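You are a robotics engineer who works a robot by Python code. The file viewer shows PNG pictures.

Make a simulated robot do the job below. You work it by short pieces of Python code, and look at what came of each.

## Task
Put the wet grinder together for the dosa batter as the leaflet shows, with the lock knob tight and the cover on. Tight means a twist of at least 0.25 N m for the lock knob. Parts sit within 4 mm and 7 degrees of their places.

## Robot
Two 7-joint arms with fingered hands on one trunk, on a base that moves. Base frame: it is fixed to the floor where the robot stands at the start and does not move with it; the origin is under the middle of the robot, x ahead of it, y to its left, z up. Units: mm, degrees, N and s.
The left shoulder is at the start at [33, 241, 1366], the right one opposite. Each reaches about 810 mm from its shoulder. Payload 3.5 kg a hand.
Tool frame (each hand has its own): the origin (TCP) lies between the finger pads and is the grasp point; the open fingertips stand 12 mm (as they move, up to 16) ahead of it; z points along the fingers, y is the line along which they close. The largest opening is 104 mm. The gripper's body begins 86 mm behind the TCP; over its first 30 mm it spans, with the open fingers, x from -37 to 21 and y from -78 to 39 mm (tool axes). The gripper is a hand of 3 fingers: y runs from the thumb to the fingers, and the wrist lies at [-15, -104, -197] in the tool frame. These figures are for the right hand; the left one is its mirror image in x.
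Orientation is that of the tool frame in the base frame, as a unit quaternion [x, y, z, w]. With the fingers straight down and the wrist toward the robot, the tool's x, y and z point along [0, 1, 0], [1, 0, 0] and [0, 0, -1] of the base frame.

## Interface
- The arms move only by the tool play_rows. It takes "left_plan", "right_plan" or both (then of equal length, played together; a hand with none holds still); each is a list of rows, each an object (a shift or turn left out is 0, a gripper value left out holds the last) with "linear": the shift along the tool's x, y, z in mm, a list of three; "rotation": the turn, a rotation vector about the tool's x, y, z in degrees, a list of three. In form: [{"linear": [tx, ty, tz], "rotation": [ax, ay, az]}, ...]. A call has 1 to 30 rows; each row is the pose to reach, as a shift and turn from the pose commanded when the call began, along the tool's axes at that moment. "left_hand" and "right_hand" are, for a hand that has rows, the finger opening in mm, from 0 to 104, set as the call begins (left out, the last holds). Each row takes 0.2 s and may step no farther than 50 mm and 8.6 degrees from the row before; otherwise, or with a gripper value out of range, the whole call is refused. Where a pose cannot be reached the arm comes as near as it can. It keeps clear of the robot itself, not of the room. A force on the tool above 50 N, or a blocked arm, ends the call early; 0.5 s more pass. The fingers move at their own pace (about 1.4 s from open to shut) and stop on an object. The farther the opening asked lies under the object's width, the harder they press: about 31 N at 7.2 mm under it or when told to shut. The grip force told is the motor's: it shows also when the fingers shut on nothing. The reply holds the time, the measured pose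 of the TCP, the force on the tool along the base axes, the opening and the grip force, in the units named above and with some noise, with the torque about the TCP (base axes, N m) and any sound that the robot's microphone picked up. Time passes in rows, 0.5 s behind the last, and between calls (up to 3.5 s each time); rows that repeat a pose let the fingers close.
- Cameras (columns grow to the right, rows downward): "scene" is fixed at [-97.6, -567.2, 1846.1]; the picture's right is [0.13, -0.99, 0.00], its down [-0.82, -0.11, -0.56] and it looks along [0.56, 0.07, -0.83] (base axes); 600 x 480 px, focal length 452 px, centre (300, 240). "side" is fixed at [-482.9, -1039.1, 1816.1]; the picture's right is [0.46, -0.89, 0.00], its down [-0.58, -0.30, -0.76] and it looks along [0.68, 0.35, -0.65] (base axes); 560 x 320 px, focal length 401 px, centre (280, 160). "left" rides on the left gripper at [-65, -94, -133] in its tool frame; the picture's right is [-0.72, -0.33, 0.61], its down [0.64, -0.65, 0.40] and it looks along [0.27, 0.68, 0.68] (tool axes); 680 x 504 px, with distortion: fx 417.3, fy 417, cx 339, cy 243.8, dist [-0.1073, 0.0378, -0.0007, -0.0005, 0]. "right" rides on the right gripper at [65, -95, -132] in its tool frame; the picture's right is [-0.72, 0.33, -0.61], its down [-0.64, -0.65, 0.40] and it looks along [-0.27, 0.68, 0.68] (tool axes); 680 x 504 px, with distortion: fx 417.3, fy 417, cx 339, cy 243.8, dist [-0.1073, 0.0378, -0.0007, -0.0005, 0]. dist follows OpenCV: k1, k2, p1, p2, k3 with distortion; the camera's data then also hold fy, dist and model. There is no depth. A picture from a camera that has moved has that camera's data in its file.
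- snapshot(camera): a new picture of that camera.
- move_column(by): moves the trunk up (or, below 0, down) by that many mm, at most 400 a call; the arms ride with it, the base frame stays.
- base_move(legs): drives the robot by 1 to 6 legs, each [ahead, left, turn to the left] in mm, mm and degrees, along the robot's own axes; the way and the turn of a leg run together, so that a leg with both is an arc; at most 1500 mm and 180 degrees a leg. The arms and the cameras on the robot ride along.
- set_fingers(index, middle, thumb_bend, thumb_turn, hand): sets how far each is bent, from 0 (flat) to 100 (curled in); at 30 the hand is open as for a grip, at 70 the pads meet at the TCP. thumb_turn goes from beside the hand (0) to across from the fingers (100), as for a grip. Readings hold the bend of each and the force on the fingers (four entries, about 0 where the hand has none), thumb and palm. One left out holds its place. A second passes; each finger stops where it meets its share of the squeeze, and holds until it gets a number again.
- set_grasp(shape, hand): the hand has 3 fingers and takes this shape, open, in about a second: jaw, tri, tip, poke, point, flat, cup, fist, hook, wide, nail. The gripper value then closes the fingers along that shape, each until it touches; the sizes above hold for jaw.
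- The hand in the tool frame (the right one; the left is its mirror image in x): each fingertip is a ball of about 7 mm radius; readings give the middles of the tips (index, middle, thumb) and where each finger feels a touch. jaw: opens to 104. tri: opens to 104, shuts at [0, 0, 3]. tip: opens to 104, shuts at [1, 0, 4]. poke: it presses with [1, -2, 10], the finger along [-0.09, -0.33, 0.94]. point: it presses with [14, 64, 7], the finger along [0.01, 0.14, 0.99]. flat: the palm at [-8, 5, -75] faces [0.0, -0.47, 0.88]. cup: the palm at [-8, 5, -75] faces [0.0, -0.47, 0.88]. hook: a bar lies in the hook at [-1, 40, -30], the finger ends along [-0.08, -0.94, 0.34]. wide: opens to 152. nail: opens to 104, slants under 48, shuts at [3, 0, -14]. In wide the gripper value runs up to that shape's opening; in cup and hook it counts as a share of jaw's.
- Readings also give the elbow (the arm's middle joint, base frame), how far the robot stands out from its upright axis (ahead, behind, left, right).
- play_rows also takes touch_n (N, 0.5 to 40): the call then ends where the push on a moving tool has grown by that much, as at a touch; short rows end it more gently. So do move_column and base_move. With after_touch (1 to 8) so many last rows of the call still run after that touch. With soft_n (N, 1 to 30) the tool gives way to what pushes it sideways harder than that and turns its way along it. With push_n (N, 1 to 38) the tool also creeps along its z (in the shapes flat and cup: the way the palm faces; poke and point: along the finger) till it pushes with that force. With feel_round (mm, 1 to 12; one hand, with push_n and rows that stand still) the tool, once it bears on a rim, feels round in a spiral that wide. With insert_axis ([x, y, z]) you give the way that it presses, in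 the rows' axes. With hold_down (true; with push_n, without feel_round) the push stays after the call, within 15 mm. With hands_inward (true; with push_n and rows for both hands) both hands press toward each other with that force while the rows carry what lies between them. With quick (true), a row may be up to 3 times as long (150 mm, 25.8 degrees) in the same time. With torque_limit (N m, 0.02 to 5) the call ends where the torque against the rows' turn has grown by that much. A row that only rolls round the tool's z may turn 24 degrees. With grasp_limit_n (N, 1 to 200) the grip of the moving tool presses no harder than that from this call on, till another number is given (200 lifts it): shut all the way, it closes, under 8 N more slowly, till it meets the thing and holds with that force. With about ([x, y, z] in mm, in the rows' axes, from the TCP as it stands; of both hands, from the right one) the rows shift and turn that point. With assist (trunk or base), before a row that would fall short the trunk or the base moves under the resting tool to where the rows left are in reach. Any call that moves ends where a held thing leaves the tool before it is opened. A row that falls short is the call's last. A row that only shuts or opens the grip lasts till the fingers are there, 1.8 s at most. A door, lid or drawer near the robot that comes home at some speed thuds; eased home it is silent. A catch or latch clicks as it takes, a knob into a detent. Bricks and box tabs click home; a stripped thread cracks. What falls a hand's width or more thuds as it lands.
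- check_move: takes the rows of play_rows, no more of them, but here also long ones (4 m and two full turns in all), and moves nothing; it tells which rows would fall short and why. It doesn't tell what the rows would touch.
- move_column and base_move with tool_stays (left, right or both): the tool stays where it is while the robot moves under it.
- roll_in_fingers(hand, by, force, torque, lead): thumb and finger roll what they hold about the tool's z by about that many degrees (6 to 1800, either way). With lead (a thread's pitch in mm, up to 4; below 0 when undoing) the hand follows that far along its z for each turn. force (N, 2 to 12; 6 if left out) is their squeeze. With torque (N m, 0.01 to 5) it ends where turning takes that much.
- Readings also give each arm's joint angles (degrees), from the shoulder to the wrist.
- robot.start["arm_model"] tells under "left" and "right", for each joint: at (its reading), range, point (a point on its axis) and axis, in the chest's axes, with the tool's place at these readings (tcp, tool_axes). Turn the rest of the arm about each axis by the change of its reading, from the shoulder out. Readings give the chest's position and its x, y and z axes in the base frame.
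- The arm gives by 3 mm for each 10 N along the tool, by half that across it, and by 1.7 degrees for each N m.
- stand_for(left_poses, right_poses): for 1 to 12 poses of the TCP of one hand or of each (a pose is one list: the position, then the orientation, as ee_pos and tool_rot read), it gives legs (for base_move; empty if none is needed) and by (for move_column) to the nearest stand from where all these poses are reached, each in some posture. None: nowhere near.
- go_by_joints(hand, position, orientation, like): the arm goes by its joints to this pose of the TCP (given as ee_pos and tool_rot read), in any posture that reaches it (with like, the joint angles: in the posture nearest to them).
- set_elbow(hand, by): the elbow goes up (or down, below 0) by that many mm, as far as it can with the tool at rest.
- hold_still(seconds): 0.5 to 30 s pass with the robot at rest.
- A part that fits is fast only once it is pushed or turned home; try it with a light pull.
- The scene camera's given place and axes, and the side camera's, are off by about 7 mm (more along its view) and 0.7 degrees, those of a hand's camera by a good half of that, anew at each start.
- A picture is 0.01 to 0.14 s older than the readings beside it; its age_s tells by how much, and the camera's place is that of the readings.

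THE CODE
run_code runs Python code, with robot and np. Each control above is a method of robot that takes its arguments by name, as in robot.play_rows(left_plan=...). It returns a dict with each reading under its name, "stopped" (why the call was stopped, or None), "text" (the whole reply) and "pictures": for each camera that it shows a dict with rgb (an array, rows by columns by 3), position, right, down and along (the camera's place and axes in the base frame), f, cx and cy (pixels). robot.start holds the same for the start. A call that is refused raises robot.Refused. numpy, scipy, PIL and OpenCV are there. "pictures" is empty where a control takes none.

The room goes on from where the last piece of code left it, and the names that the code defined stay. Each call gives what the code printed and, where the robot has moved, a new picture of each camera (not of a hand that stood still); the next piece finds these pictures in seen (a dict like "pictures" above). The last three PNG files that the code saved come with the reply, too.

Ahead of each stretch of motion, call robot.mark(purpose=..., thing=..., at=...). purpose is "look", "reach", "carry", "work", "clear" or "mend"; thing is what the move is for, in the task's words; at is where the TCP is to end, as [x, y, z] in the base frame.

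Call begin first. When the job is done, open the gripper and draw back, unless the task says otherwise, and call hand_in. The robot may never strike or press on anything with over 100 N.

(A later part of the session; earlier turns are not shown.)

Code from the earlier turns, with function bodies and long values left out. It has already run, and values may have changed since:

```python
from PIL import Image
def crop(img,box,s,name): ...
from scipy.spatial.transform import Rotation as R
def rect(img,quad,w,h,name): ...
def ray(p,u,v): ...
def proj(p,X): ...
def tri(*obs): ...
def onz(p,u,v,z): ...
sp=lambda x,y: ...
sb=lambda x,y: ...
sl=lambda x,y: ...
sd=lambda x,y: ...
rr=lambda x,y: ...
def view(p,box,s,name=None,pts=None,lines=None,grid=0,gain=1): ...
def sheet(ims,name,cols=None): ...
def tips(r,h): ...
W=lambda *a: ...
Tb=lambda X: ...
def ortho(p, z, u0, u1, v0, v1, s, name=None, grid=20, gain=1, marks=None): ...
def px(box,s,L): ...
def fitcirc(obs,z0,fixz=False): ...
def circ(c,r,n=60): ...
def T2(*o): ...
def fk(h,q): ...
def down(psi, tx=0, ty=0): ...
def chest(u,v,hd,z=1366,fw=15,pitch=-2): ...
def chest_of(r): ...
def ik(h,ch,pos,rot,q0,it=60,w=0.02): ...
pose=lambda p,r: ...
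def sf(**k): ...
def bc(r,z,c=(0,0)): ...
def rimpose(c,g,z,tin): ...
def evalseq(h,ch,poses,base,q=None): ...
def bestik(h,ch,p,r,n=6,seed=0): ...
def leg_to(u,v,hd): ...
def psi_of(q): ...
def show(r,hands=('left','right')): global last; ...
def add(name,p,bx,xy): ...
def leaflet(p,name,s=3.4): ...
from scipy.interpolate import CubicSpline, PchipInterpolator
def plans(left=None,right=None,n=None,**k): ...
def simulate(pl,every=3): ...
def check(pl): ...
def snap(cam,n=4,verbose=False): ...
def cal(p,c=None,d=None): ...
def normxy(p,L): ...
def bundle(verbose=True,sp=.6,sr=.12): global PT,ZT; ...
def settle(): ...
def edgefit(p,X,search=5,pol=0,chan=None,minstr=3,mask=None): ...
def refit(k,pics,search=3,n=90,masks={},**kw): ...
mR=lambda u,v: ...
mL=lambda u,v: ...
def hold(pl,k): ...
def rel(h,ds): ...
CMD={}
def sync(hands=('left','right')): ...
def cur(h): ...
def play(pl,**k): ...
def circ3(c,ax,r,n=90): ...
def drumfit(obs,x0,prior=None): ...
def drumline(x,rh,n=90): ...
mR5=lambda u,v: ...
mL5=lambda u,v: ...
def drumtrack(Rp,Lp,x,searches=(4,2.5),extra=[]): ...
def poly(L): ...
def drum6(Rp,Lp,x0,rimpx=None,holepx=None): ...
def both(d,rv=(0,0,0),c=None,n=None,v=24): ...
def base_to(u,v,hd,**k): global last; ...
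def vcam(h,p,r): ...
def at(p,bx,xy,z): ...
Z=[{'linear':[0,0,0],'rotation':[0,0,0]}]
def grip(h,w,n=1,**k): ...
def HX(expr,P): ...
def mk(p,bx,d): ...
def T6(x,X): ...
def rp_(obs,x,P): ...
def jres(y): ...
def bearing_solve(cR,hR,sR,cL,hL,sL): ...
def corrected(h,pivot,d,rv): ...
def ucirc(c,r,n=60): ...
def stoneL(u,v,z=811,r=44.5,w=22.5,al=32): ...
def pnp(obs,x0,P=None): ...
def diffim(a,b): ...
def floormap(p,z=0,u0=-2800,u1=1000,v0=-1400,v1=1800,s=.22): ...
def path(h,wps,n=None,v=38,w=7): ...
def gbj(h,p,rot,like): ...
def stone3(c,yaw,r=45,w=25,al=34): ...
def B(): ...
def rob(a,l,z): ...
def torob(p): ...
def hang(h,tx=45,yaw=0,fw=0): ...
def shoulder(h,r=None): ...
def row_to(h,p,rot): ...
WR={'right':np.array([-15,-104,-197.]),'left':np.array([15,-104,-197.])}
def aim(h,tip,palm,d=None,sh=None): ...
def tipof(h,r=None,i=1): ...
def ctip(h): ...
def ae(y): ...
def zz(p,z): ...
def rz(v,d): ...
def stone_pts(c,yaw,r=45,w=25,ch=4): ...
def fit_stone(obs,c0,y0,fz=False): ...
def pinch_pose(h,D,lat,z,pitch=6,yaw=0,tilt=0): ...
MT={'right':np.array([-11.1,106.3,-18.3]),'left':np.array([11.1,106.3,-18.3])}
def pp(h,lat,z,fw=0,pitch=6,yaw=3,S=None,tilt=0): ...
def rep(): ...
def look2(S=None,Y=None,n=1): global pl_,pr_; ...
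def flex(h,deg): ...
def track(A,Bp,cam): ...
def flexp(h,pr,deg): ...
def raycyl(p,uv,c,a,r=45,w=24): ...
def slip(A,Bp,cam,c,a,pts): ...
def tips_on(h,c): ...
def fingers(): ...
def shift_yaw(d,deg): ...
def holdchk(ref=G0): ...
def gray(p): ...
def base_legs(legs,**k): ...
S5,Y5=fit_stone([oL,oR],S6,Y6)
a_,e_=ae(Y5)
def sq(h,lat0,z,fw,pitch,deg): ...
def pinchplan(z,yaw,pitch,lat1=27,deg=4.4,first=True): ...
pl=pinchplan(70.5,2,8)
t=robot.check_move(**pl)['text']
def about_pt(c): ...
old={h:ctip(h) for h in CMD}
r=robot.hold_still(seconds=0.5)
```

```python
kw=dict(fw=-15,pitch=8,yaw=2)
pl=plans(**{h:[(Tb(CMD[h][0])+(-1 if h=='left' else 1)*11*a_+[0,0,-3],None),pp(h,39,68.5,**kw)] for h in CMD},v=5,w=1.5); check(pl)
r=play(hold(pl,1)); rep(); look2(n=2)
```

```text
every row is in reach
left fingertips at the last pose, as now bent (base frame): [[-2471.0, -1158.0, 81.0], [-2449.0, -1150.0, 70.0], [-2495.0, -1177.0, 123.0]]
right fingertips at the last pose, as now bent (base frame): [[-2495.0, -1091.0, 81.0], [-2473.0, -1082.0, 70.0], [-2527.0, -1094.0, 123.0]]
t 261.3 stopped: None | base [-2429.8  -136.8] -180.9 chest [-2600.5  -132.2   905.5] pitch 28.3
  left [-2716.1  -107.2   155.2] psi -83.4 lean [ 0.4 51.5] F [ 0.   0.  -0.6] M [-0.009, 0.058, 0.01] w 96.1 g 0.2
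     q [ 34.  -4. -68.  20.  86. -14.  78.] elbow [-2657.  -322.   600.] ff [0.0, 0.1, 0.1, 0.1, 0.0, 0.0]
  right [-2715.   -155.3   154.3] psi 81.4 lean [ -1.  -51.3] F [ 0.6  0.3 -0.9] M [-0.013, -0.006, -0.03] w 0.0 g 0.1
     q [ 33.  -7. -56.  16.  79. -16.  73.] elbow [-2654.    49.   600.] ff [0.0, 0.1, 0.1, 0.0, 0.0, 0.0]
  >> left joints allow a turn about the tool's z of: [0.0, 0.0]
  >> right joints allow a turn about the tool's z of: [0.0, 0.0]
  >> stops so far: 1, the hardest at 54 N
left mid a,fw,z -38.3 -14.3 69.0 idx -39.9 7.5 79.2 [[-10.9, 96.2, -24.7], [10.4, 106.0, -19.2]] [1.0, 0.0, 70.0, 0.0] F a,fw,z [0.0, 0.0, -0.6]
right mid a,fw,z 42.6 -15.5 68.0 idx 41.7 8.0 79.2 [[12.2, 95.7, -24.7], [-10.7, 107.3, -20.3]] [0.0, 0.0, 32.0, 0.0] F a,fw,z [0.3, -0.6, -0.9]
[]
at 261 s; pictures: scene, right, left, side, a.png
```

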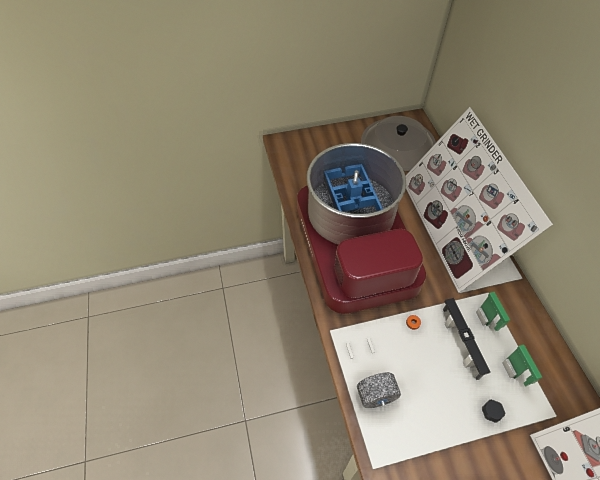

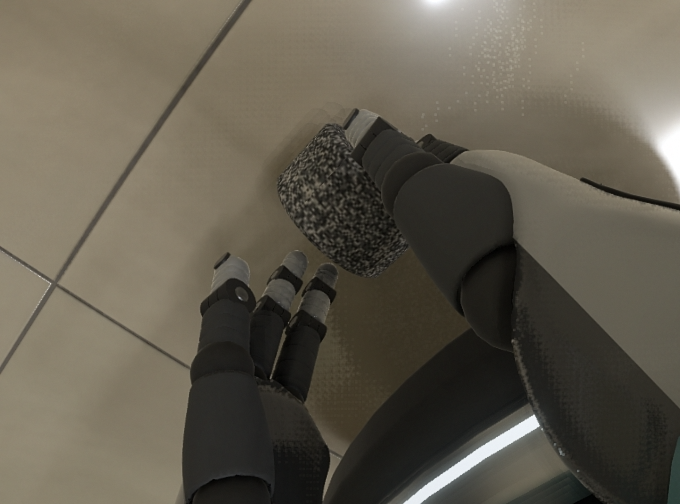

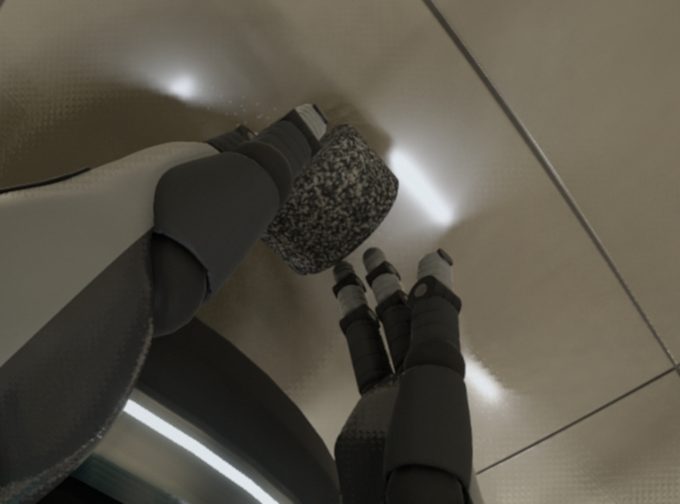

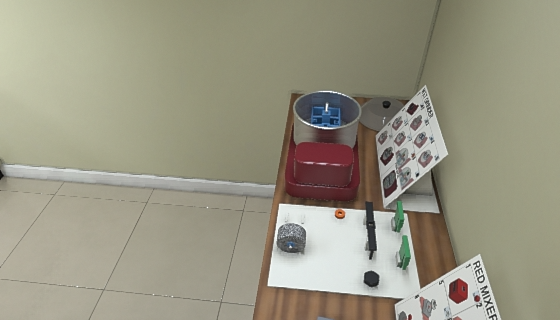

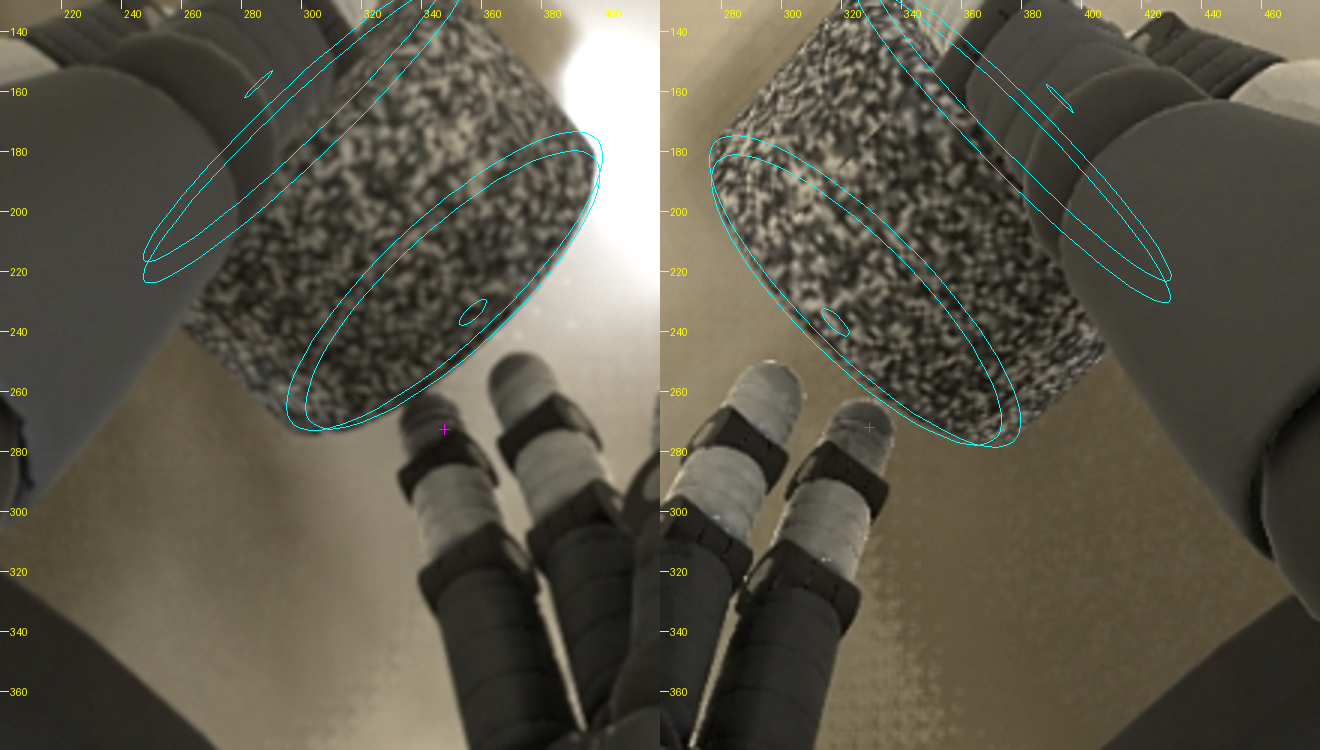

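```python
def pinchplan2(z,yaw,pitch,lat1=27,deg=4.4,fw=-15,n=12):
    kw=dict(fw=fw,pitch=pitch,yaw=yaw)
    return plans(**{h:[pp(h,31,z-.5,**kw),pp(h,lat1,z+.5,**kw),flexp(h,pp(h,lat1,z+1,fw=fw+1,pitch=pitch,yaw=yaw),deg)] for h in CMD},n=n,v=8,w=1)
ok=False
for z,yw,pt in [(69.5,2,8),(70,2,8),(70,2,8.5),(70.5,2,8),(70.5,2,8.5),(70.5,3,8)]:
    pl=pinchplan2(z,yw,pt); t=robot.check_move(**pl)['text']; print(z,yw,pt,t.split('\n')[0][:130])
    if t.startswith('every'): ok=True; break
if ok:
    r=play(hold(pl,5)); rep()
    if min(sum(r[h+'_finger forces'][:2]) for h in CMD)>15 and min(min(r[h+'_finger forces'][:2]) for h in CMD)>5:
        pl=plans(**{h:rel(h,[-3*e_+[0,0,8],-18*e_+[0,0,15]]) for h in CMD},n=8); t=robot.check_move(**pl)['text']; print(t.split('\n')[0])
        if t.startswith('every'):
            r=play(hold(pl,1)); rep(); c0=S5-19*e_+[0,0,14]; A0,E0=a_.copy(),e_.copy()
            G0={c:cal(snap(c,1)) for c in CMD}
            look2(c0)
```

```text
69.5 2 8 every row is in reach
t 265.2 stopped: None | base [-2429.8  -136.8] -180.9 chest [-2600.4  -132.2   905.6] pitch 28.3
  left [-2718.4   -96.2   158. ] psi -83.7 lean [ 0.6 51.6] F [ -0.4 -18.6   1.1] M [-1.649, 0.018, -0.13] w 0.0 g 0.0
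     q [ 34.  -8. -65.  14.  94. -15.  67.] elbow [-2666.  -307.   604.] ff [7.8, 11.3, 0.1, 0.1, 0.0, 0.0]
  right [-2716.   -167.3   159.5] psi 81.7 lean [ -1.2 -51.7] F [ 1.6 20.1 -2.5] M [1.449, -0.09, 0.08] w 0.0 g 0.0
     q [ 34. -11. -49.   9.  86. -16.  58.] elbow [-2665.    27.   610.] ff [9.4, 10.0, 0.0, 0.0, 0.0, 0.0]
  >> left joints allow a turn about the tool's z of: [0.0, 0.0]
  >> right joints allow a turn about the tool's z of: [0.0, 0.0]
  >> stops so far: 1, the hardest at 54 N
left mid a,fw,z -28.8 -11.9 71.7 idx -27.9 11.9 82.0 [[-12.3, 95.5, -24.3], [10.9, 106.6, -21.0]] [0.0, 0.0, 70.0, 0.0] F a,fw,z [-18.6, -0.2, 1.1]
right mid a,fw,z 28.9 -14.5 72.0 idx 28.3 8.9 83.2 [[12.2, 95.7, -24.7], [-10.7, 107.3, -20.3]] [0.0, 0.0, 32.0, 0.0] F a,fw,z [20.2, -1.0, -2.5]
['left_touch: [[-12.7, 93.8, -19.6], [11.3, 105.8, -16.6], -]', 'right_touch: [[12.2, 94.7, -20.5], [-10.8, 104.6, -16.0], -]']
every row is in reach
t 267.5 stopped: None | base [-2429.8  -136.8] -180.9 chest [-2601.1  -132.1   905.4] pitch 28.3
  left [-2737.2   -98.6   171.3] psi -83.5 lean [ 0.9 51.9] F [ -0.4 -19.7  -5.8] M [-1.298, 0.008, -0.14] w 95.9 g 0.1
     q [ 36.   1. -78.  31.  74. -15. 102.] elbow [-2670.  -345.   599.] ff [6.7, 12.5, 0.1, 0.0, 0.0, 0.0]
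  right [-2736.5  -166.5   171. ] psi 81.6 lean [ -1.1 -51.8] F [-0.  18.9 -3.4] M [1.369, 0.007, 0.12] w 0.0 g 0.1
     q [ 35.  -1. -70.  30.  69. -17.  99.] elbow [-2654.    76.   599.] ff [8.5, 10.9, 0.1, 0.0, 0.0, 0.1]
  >> left joints allow a turn about the tool's z of: [20.0, -20.0]
  >> right joints allow a turn about the tool's z of: [20.0, -20.0]
  >> stops so far: 1, the hardest at 54 N
left mid a,fw,z -29.9 7.5 85.1 idx -31.0 29.2 94.9 [[-10.8, 95.8, -25.2], [10.4, 105.5, -20.2]] [0.0, 0.0, 70.0, 0.0] F a,fw,z [-19.7, -0.2, -5.8]
right mid a,fw,z 28.9 5.9 83.3 idx 27.5 28.9 94.1 [[11.7, 95.8, -23.9], [-10.7, 107.3, -20.3]] [0.0, 0.0, 32.0, 0.0] F a,fw,z [18.9, 0.6, -3.4]
['left_touch: [[-11.1, 94.1, -20.0], [11.6, 104.2, -16.1], -]', 'right_touch: [[12.5, 94.6, -20.0], [-11.4, 104.8, -16.6], -]']
at 267 s; pictures: scene, right, left, side, a.png
```

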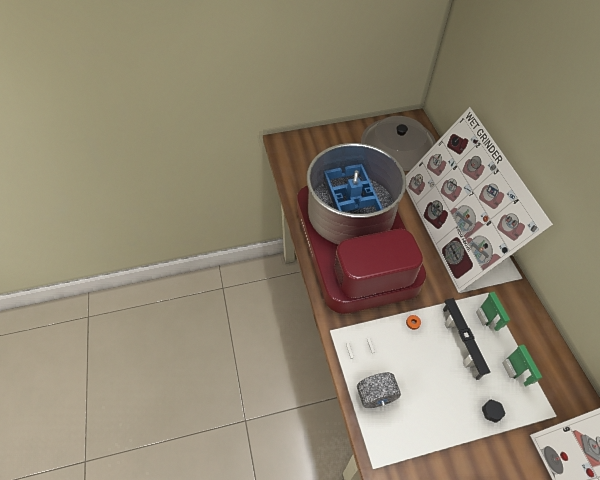

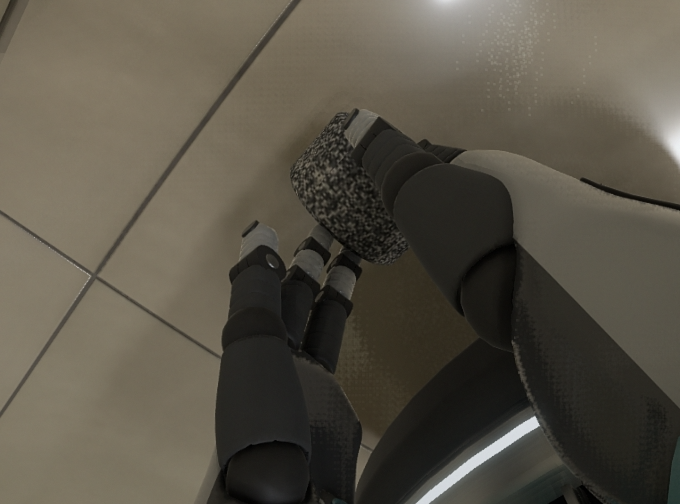

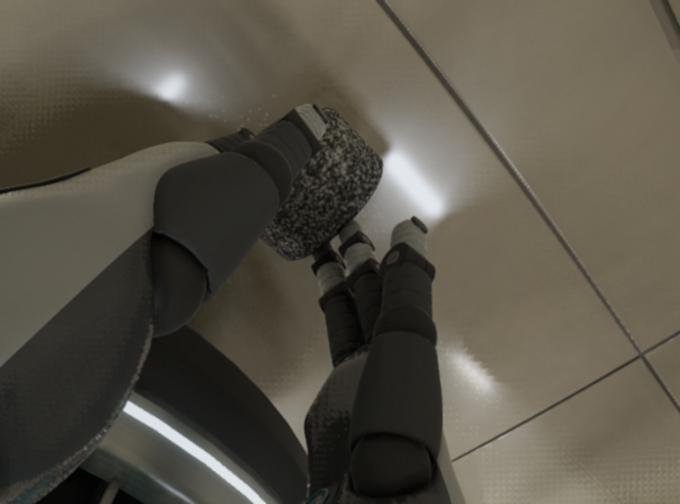

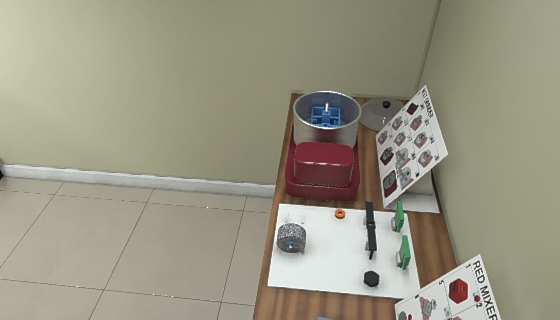

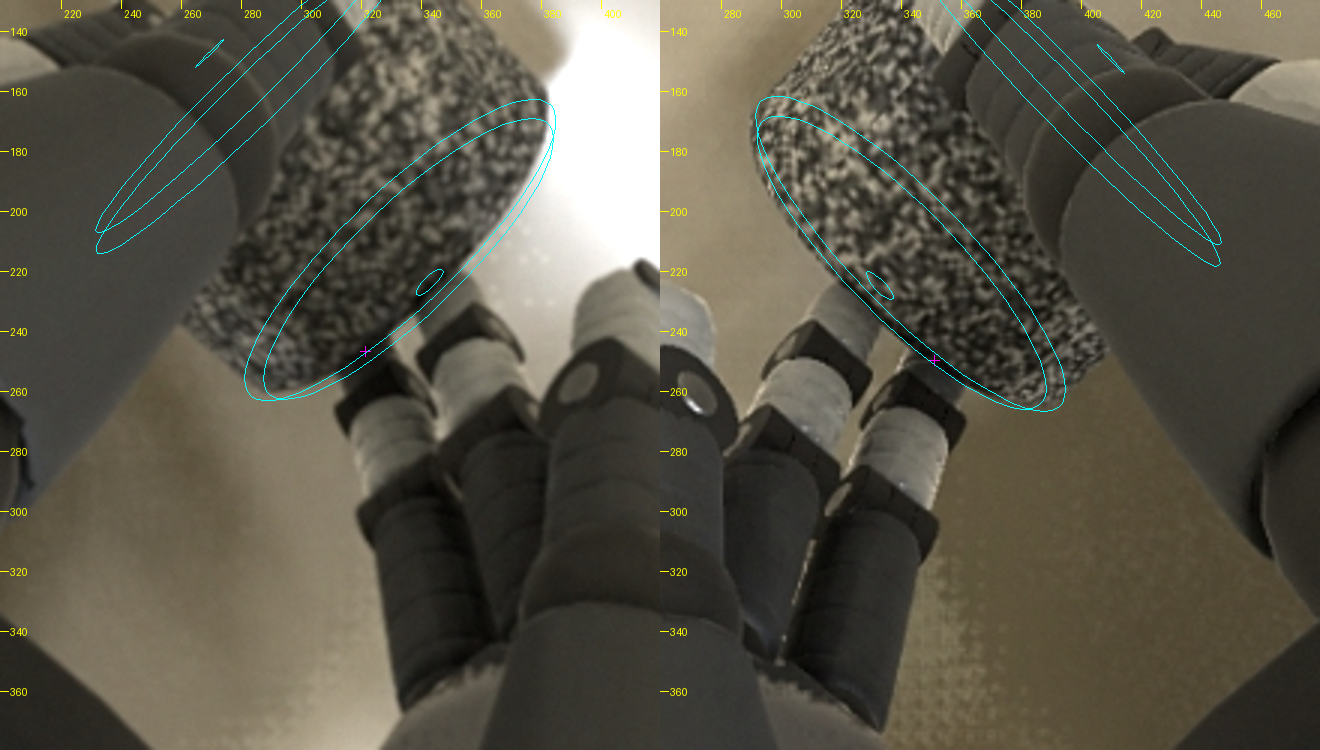

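```python
robot.mark(purpose='mend',thing='fallen roller stone, back to the mat',at=[float(a) for a in W(77,-739.5,925)])
def relcmd():
    pl0,rl=CMD['left']; pr0,rr=CMD['right']; return rr.inv().apply(pl0-pr0), rr.inv()*rl
REL0=relcmd(); print(REL0[0],REL0[1].as_rotvec(degrees=True))
r=base_legs([[-1500,0,0]]); G=holdchk(G0)
WANT=dict(CMD); sync()
for h in CMD: print(h,row_to(h,Tb(WANT[h][0]),WANT[h][1]))
```

```text
[  3.1  36.7 -91.8] [ -0.2 164.2  65.7]
t 275.6 stopped: None | base [-929.2 -168.8] -181.3 chest [-1098.8  -165.3   906.2] pitch 28.3
  left [-1234.9  -132.5   170.6] psi -83.4 lean [ 1.  51.8] F [ -0.2 -18.5  -4.6] M [-1.309, 0.034, -0.19] w 95.9 g 0.1
     q [ 36.   0. -78.  31.  74. -15. 102.] elbow [-1171.  -381.   601.] ff [5.5, 13.2, 0.0, 0.1, 0.0, 0.0]
  right [-1234.4  -199.9   171.3] psi 81.8 lean [ -1.  -51.8] F [ 0.8 19.1 -4.1] M [1.328, -0.042, 0.14] w 0.0 g 0.0
     q [ 34.  -1. -70.  30.  68. -17. 100.] elbow [-1153.    44.   599.] ff [6.0, 12.9, 0.1, 0.0, 0.0, 0.0]
  >> stops so far: 1, the hardest at 54 N
left (277, np.float64(0.04), 'rot', [-1.93, -0.03, 0.97], 'at tips (a,fw,z)', [[0.9, 0.12, 0.33], [0.5, 0.47, -0.45]])
right (251, np.float64(0.03), 'rot', [-1.9, 0.1, 0.63], 'at tips (a,fw,z)', [[0.28, 0.35, -0.11], [0.05, 0.7, -0.88]])
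{'left': [5.5, 13.2], 'right': [6.0, 12.9]} {'left': [-0.2, -18.5, -4.6], 'right': [0.8, 19.1, -4.1]}
cmd left [-1233.7  -132.    169.6] -83.47 [0.91, 51.84]
cmd right [-1234.5  -199.2   170.5] 81.85 [-1.04, -51.78]
left {'linear': [1.2153876499291378, -20.259374379149698, 12.572988983616634], 'rotation': [3.3362359904038286, 0.06818435913427642, 0.0405914961241597]}
right {'linear': [-0.4983387295682052, -15.99219244817882, 5.470549427920553], 'rotation': [3.490002392519612, 0.39045734506611224, 0.24514755494017154]}
at 276 s; pictures: scene, right, left, side
```

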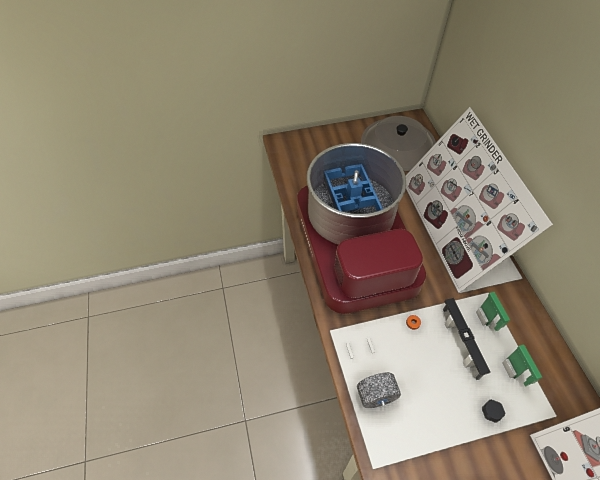

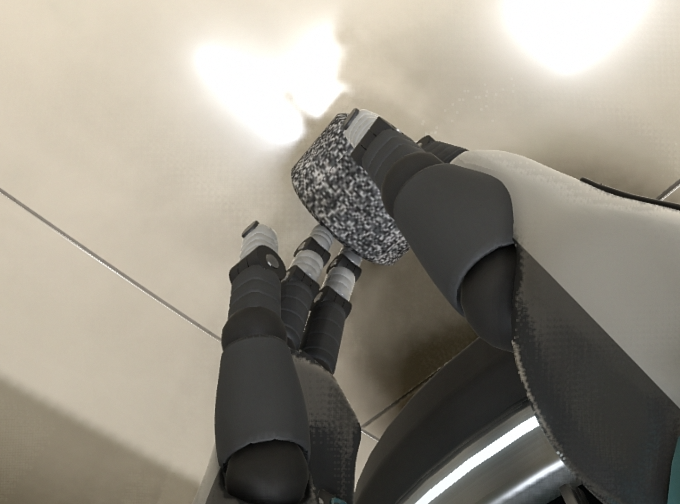

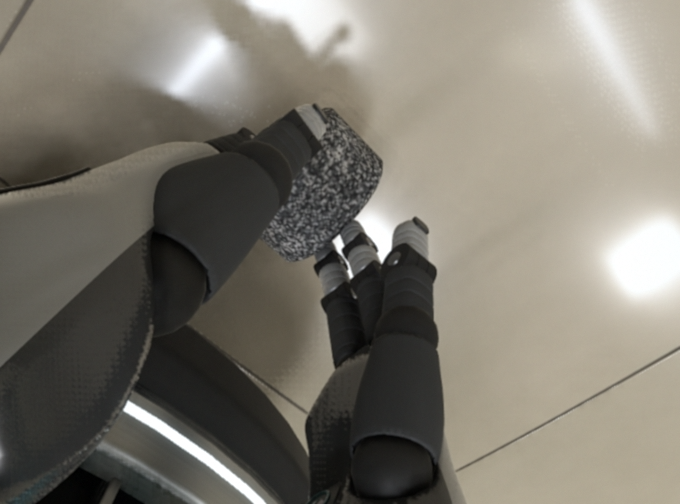

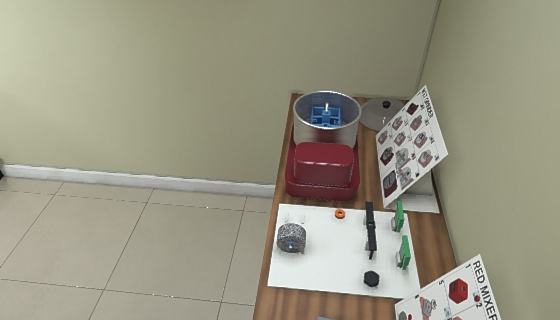

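```python
def restore_rows(WANT,k=(1.3,1.0,1.0)):
    d={h:WANT[h][0]-CMD[h][0] for h in CMD}; m=(d['left']+d['right'])/2; m[2]=0; pl={}
    for h in CMD:
        row=row_to(h,Tb(WANT[h][0]-m),WANT[h][1]); pl[h+'_plan']=[{'linear':[x*q for x in row['linear']],'rotation':[x*q for x in row['rotation']]} for q in k]
    return pl
for k in ((1.3,1,1),(1.2,1,1),(1.1,1,1),(1,1,1)):
    pl=restore_rows(WANT,k); t=robot.check_move(**pl)['text']; print(k,t.split('\n')[0][:150])
    if t.startswith('every'): break
if t.startswith('every'):
    r=play(pl); G1=holdchk(G); print(relcmd()[0],REL0[0])
```

```text
(1.3, 1, 1) every row is in reach
t 276.8 stopped: None | base [-929.2 -168.8] -181.3 chest [-1098.7  -165.3   906.2] pitch 28.3
  left [-1239.6  -126.7   176. ] psi -86.9 lean [ 1.  52.3] F [ -8.5 -13.2  -4.6] M [-0.903, 0.788, -0.62] w 95.9 g 0.1
     q [ 36.   1. -78.  32.  74. -15. 101.] elbow [-1170.  -383.   596.] ff [0.0, 15.6, 0.1, 0.1, 0.0, 0.0]
  right [-1229.2  -203.9   173. ] psi 78.3 lean [ -1.2 -52.3] F [ 8.1 12.7 -4. ] M [0.866, -0.665, -0.19] w 95.9 g 0.1
     q [ 34.  -1. -69.  30.  70. -18.  98.] elbow [-1148.    44.   597.] ff [1.0, 15.6, 0.0, 0.0, 0.1, 0.1]
  >> left joints allow a turn about the tool's z of: [30.0, -20.0]
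  >> right joints allow a turn about the tool's z of: [20.0, -10.0]
  >> stops so far: 1, the hardest at 54 N
Traceback (most recent call last):
  File "code133", line 4, in holdchk
    for c in G: print(c,slip(ref[c],G[c],c,c0,A0,tips_on(c,c0)))
                        ~~~~^^^^^^^^^^^^^^^^^^^^^^^^^^^^^^^^^^^
  File "code130", line 16, in slip
    s=least_squares(lambda x:(proj(A,W(fn(x,X)))-U).ravel(),np.zeros(6),loss='soft_l1',f_scale=.2)
  File "code130", line 16, in <lambda>
    s=least_squares(lambda x:(proj(A,W(fn(x,X)))-U).ravel(),np.zeros(6),loss='soft_l1',f_scale=.2)
                                       ~~^^^^^
  File "code130", line 15, in <lambda>
    fn=lambda x,X: c+R.from_rotvec(x[3:],degrees=True).apply(X-c)+x[:3]
                                                             ~^~
ValueError: operands could not be broadcast together with shapes (0,) (3,)
at 278 s; pictures: scene, right, left, side
```

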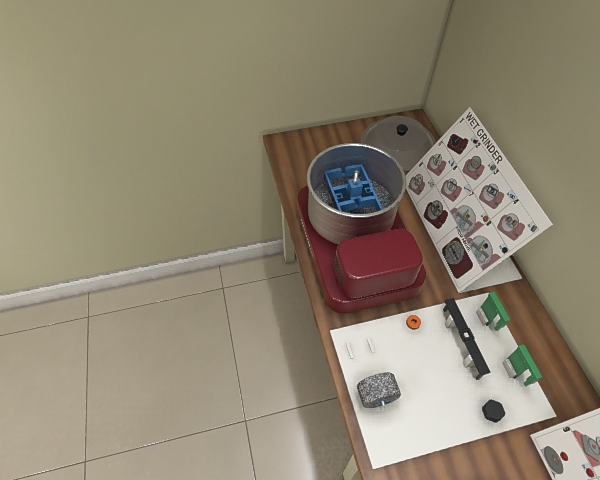

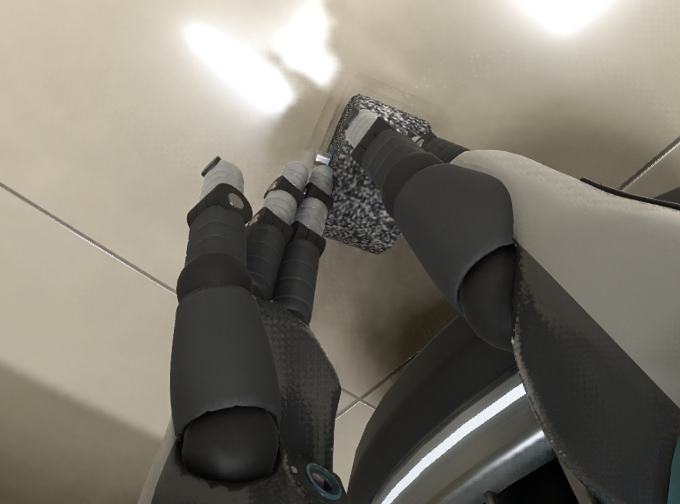

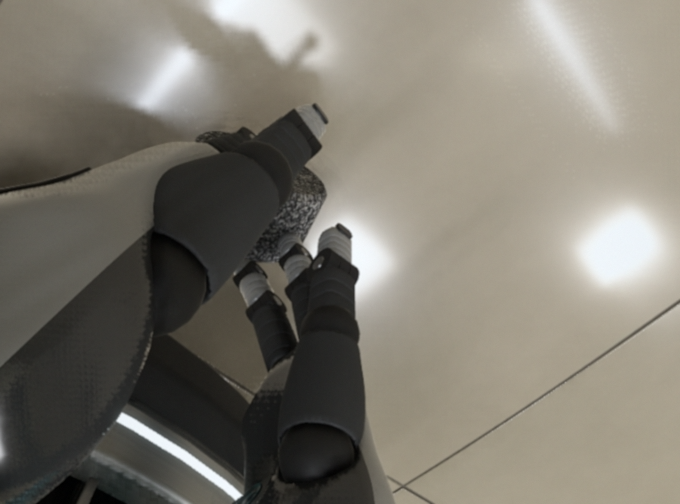

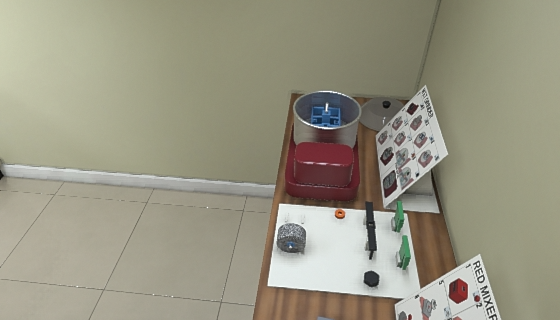

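```python
lv=rob(0,1,0)-rob(0,0,0); fwv=rob(1,0,0)-rob(0,0,0)
pl=plans(**{h:rel(h,[s*4*lv+[0,0,-9],s*24*lv+[0,0,-12],s*50*lv+[0,0,5],s*58*lv+[0,0,45]]) for h,s in(('left',1),('right',-1))},v=10)
r=play(pl)
pr_=cal(snap('right',1)); pl_=cal(snap('left',1))
```

```text
t 281.0 stopped: stopped in row 8 (left hand): the force on the tool passed its limit at 53 N (the readings are from after the stop); the commanded pose is now the measured one | base [-929.2 -168.8] -181.3 chest [-1098.3  -165.4   906.3] pitch 28.2
  left [-1242.9  -157.7   172.1] psi -81.3 lean [ 1.3 51.7] F [ 0.1 -3.5 12.4] M [-1.383, -0.098, -0.06] w 95.9 g 0.1
     q [ 38.   6. -81.  37.  74. -17. 106.] elbow [-1177.  -407.   599.] ff [0.0, 11.8, 0.0, 0.1, 0.0, 0.0]
  right [-1234.2  -173.6   177.7] psi 81.2 lean [ -1.6 -53.1] F [-0.1  0.7  0.4] M [-0.019, 0.007, -0.03] w 95.9 g 0.0
     q [ 34.   6. -72.  37.  81. -17.  90.] elbow [-1152.    79.   596.] ff [0.0, 0.0, 0.1, 0.0, 0.1, 0.0]
  >> left joints allow a turn about the tool's z of: [40.0, -20.0]
  >> right joints allow a turn about the tool's z of: [20.0, -10.0]
  >> stops so far: 2, the hardest at 54 N
  >> stopped in row 8 (left hand): the force on the tool passed its limit at 53 N (the readings are from after the stop); the commanded pose is now the measured one
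cmd left [-1239.7  -156.3   175.7] -81.62 [1.34, 52.37]
cmd right [-1234.1  -174.5   177. ] 81.52 [-1.49, -53.11]
at 281 s; hardest force stop 53 N; pictures: scene, right, left, side
```

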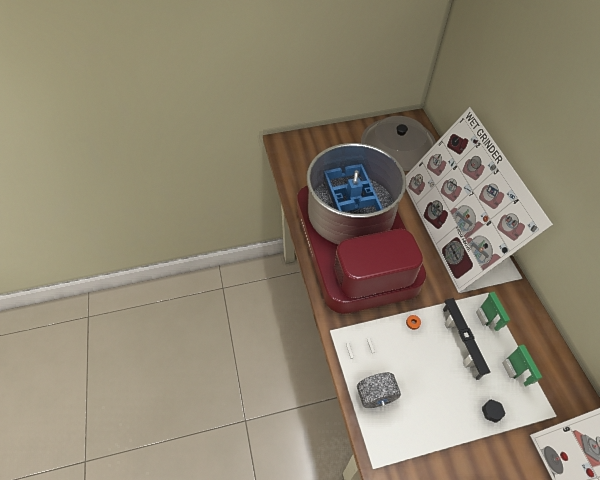

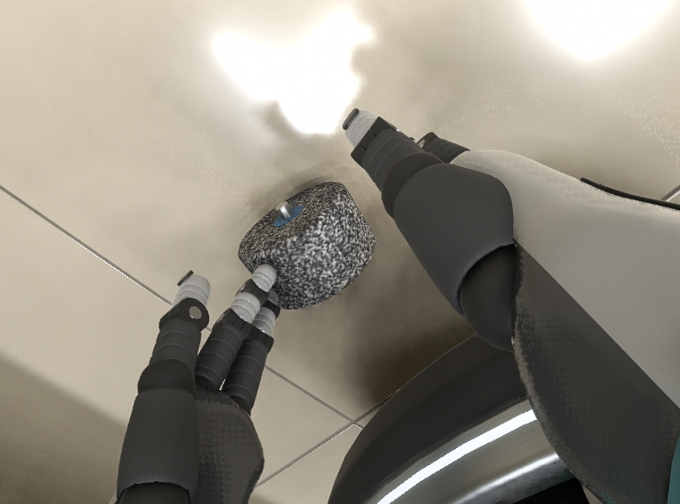

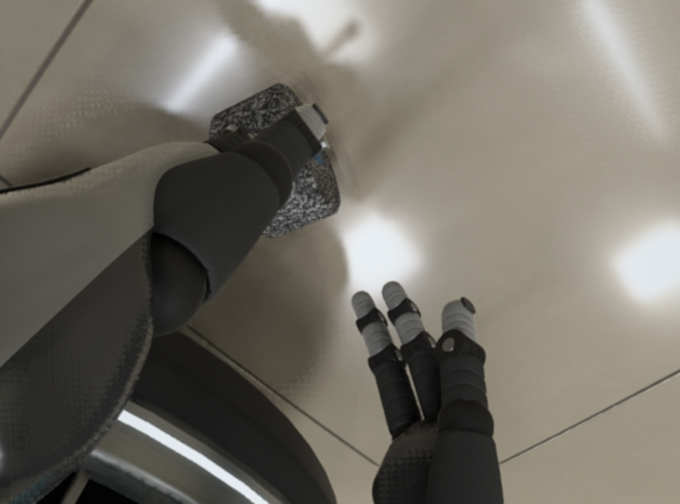

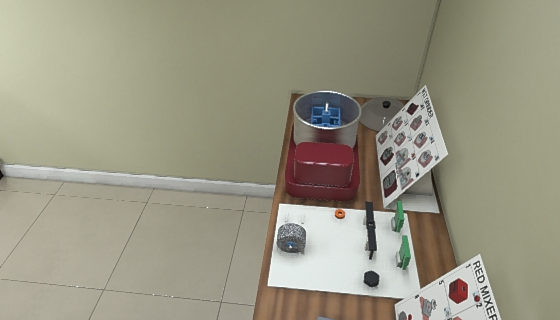

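```python
pl=plans(left=rel('left',[[0,0,15],8*lv+[0,0,48]]),right=rel('right',[[0,0,15],[0,0,48]]),v=14)
r=play(pl)
pr_=cal(snap('right',1)); pl_=cal(snap('left',1)); p2=cal(snap('right',1))
print(np.abs(p2['rgb'].astype(float)-pr_['rgb'])[170:300,240:380].mean())
A=view(pl_,(190,70,390,270),3.3,gain=1.2,grid=10); Bm=view(pr_,(220,140,420,340),3.3,gain=1.2,grid=10)
im=Image.new('RGB',(A.width*2,A.height)); im.paste(A,(0,0)); im.paste(Bm,(A.width,0)); im.save('a.png')
```

```text
t 283.2 stopped: None | base [-929.2 -168.8] -181.3 chest [-1098.6  -165.4   906. ] pitch 28.3
  left [-1239.8  -163.8   224.1] psi -81.5 lean [ 1.2 52.4] F [ 1.2  0.5 -0.5] M [-0.039, -0.017, 0.02] w 95.9 g 0.0
     q [ 34.  19. -76.  65.  45. -26. 134.] elbow [-1159.  -475.   607.] ff [0.0, 0.0, 0.0, 0.0, 0.0, 0.0]
  right [-1234.4  -173.3   226.3] psi 81.4 lean [ -1.7 -53.1] F [ 0.1  0.6 -0.5] M [0.019, -0.007, -0.02] w 95.9 g 0.1
     q [ 31.  17. -72.  64.  45. -24. 129.] elbow [-1128.   140.   599.] ff [0.0, 0.0, 0.1, 0.1, 0.0, 0.0]
  >> left joints allow a turn about the tool's z of: [70.0, -20.0]
  >> right joints allow a turn about the tool's z of: [20.0, -60.0]
  >> stops so far: 2, the hardest at 54 N
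13.689120879120878
at 283 s; pictures: scene, right, left, side, a.png
```

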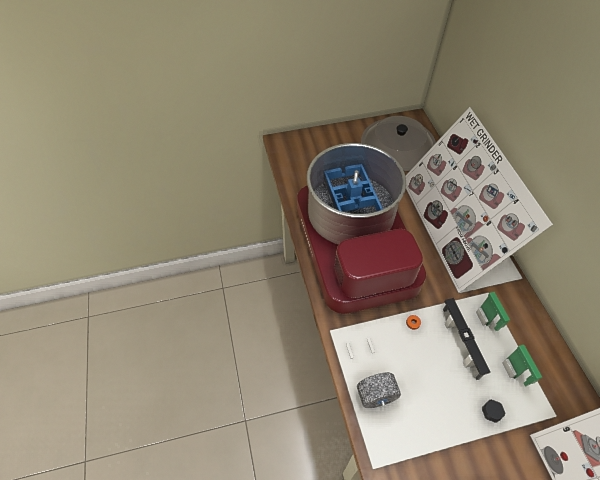

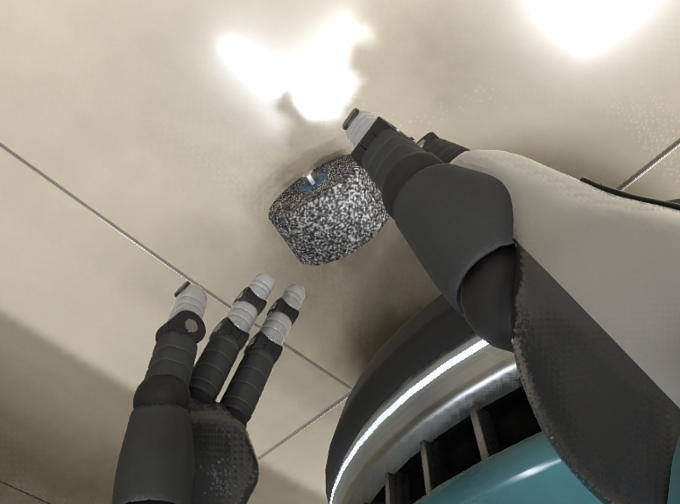

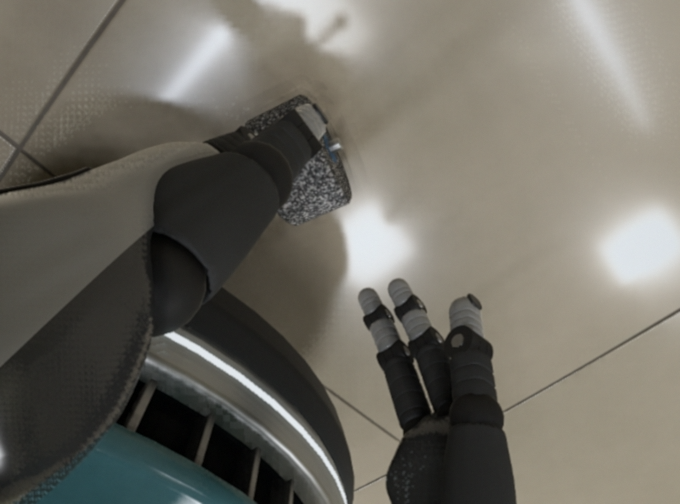

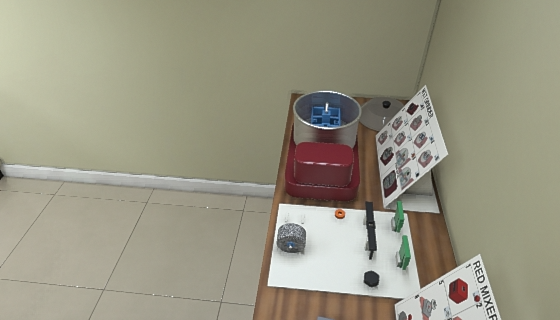

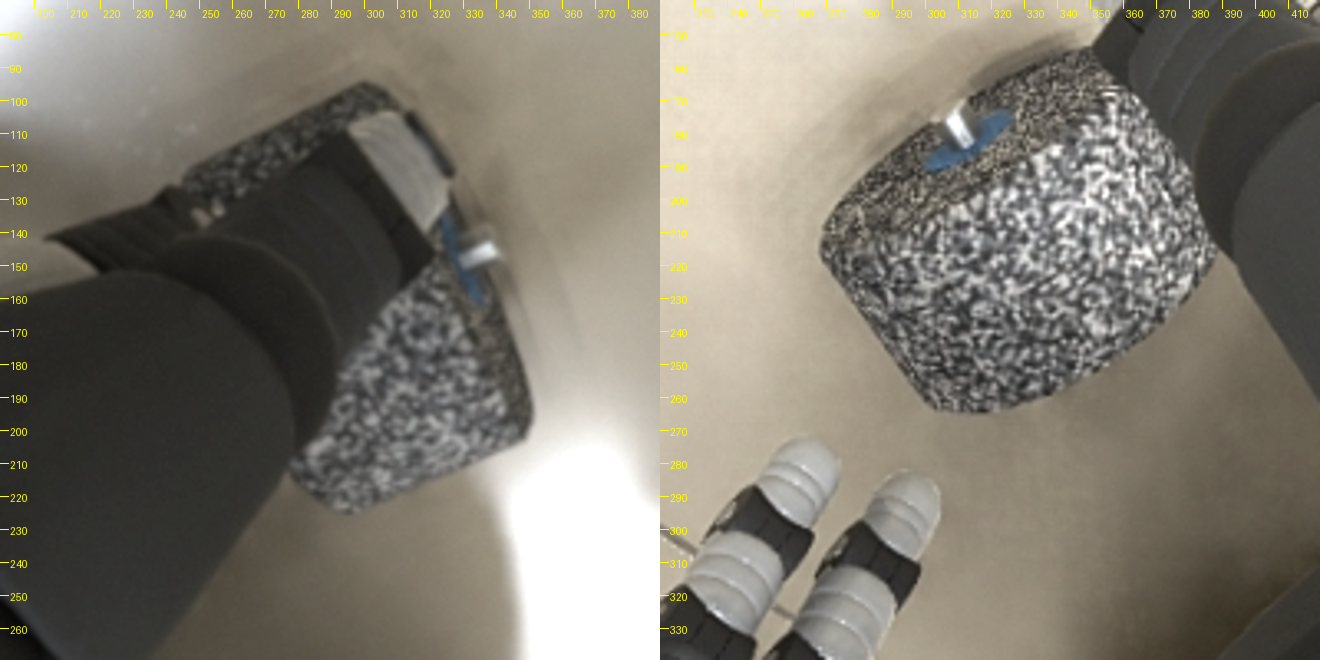

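```python
def pair(D,z,pitch=0,D0=285):
    """commanded poses of both hands with the stone's centre at (D,0,z) in the robot frame, pitched back by pitch"""
    global S5,a_,e_
    keep=(S5,a_,e_); S5=rob(D0,0,45); a_,e_=ae(B()[2]+270)
    out={}; Rv=R.from_rotvec(W(-a_*pitch),degrees=True)
    for h in ('left','right'):
        p,rot=flexp(h,pp(h,27,70.5,fw=-14,pitch=8,yaw=2),4.4)
        out[h]=(rob(D,0,z)+Tb(Rv.apply(W(p-S5))),Rv*rot)
    S5,a_,e_=keep; return out
q=pair(300,100,10); print({h:(torob(q[h][0]+Tb(q[h][1].apply(MT[h]))).round().tolist(),torob(q[h][0]+Tb(q[h][1].apply(WR[h]))).round().tolist(),torob(q[h][0]+Tb(q[h][1].apply([65*(1 if h=='right' else -1),-95,-132]))).round().tolist()) for h in q})
def liftcheck(wps,n=30):
    Y=np.array(wps,float); s=np.r_[0,np.cumsum(np.linalg.norm(np.diff(Y[:,:2],axis=0),axis=1))]; T=PchipInterpolator(s,Y)(np.linspace(0,s[-1],n))
    Q=[pair(*t) for t in T]
    t=robot.check_move(**{h+'_plan':[row_to(h,*q[h]) for q in Q] for h in CMD})['text']
    print([l[:260] for l in t.split('\n') if 'fingertips' not in l]); return T
T=liftcheck([(310,85,8),(340,250,10),(350,500,10),(400,720,10),(440,825,8),(520,830,4),(580,815,0)]); print(T.round()[::3].tolist())
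```

```text
{'left': ([292.0, 7.0, 133.0], [343.0, 94.0, 390.0], [416.0, 40.0, 340.0]), 'right': ([292.0, -7.0, 133.0], [343.0, -94.0, 390.0], [416.0, -40.0, 340.0])}
['left hand would fall short: row 16, 17, 18, 19, 20, 21, 22, 23, 24, 25, 26, 27, 28, 29, 30 (row 16: joint 6, 7 at its end (1 is at the shoulder); short by 22.0 mm and 0.0 degrees; another posture of the arm reaches the last pose; with assist the robot looks fo', 'right hand would fall short: row 16, 17, 18, 19, 20, 21, 22, 23, 24, 25, 26, 27, 28, 29, 30 (row 16: joint 6, 7 at its end (1 is at the shoulder); short by 22.0 mm and 0.0 degrees; another posture of the arm reaches the last pose; with assist the robot looks f']
[[310.0, 85.0, 8.0], [330.0, 176.0, 9.0], [341.0, 268.0, 10.0], [345.0, 361.0, 10.0], [347.0, 454.0, 10.0], [355.0, 546.0, 10.0], [376.0, 637.0, 10.0], [402.0, 727.0, 10.0], [434.0, 821.0, 8.0], [520.0, 830.0, 4.0]]
at 283 s; pictures: scene, side
```

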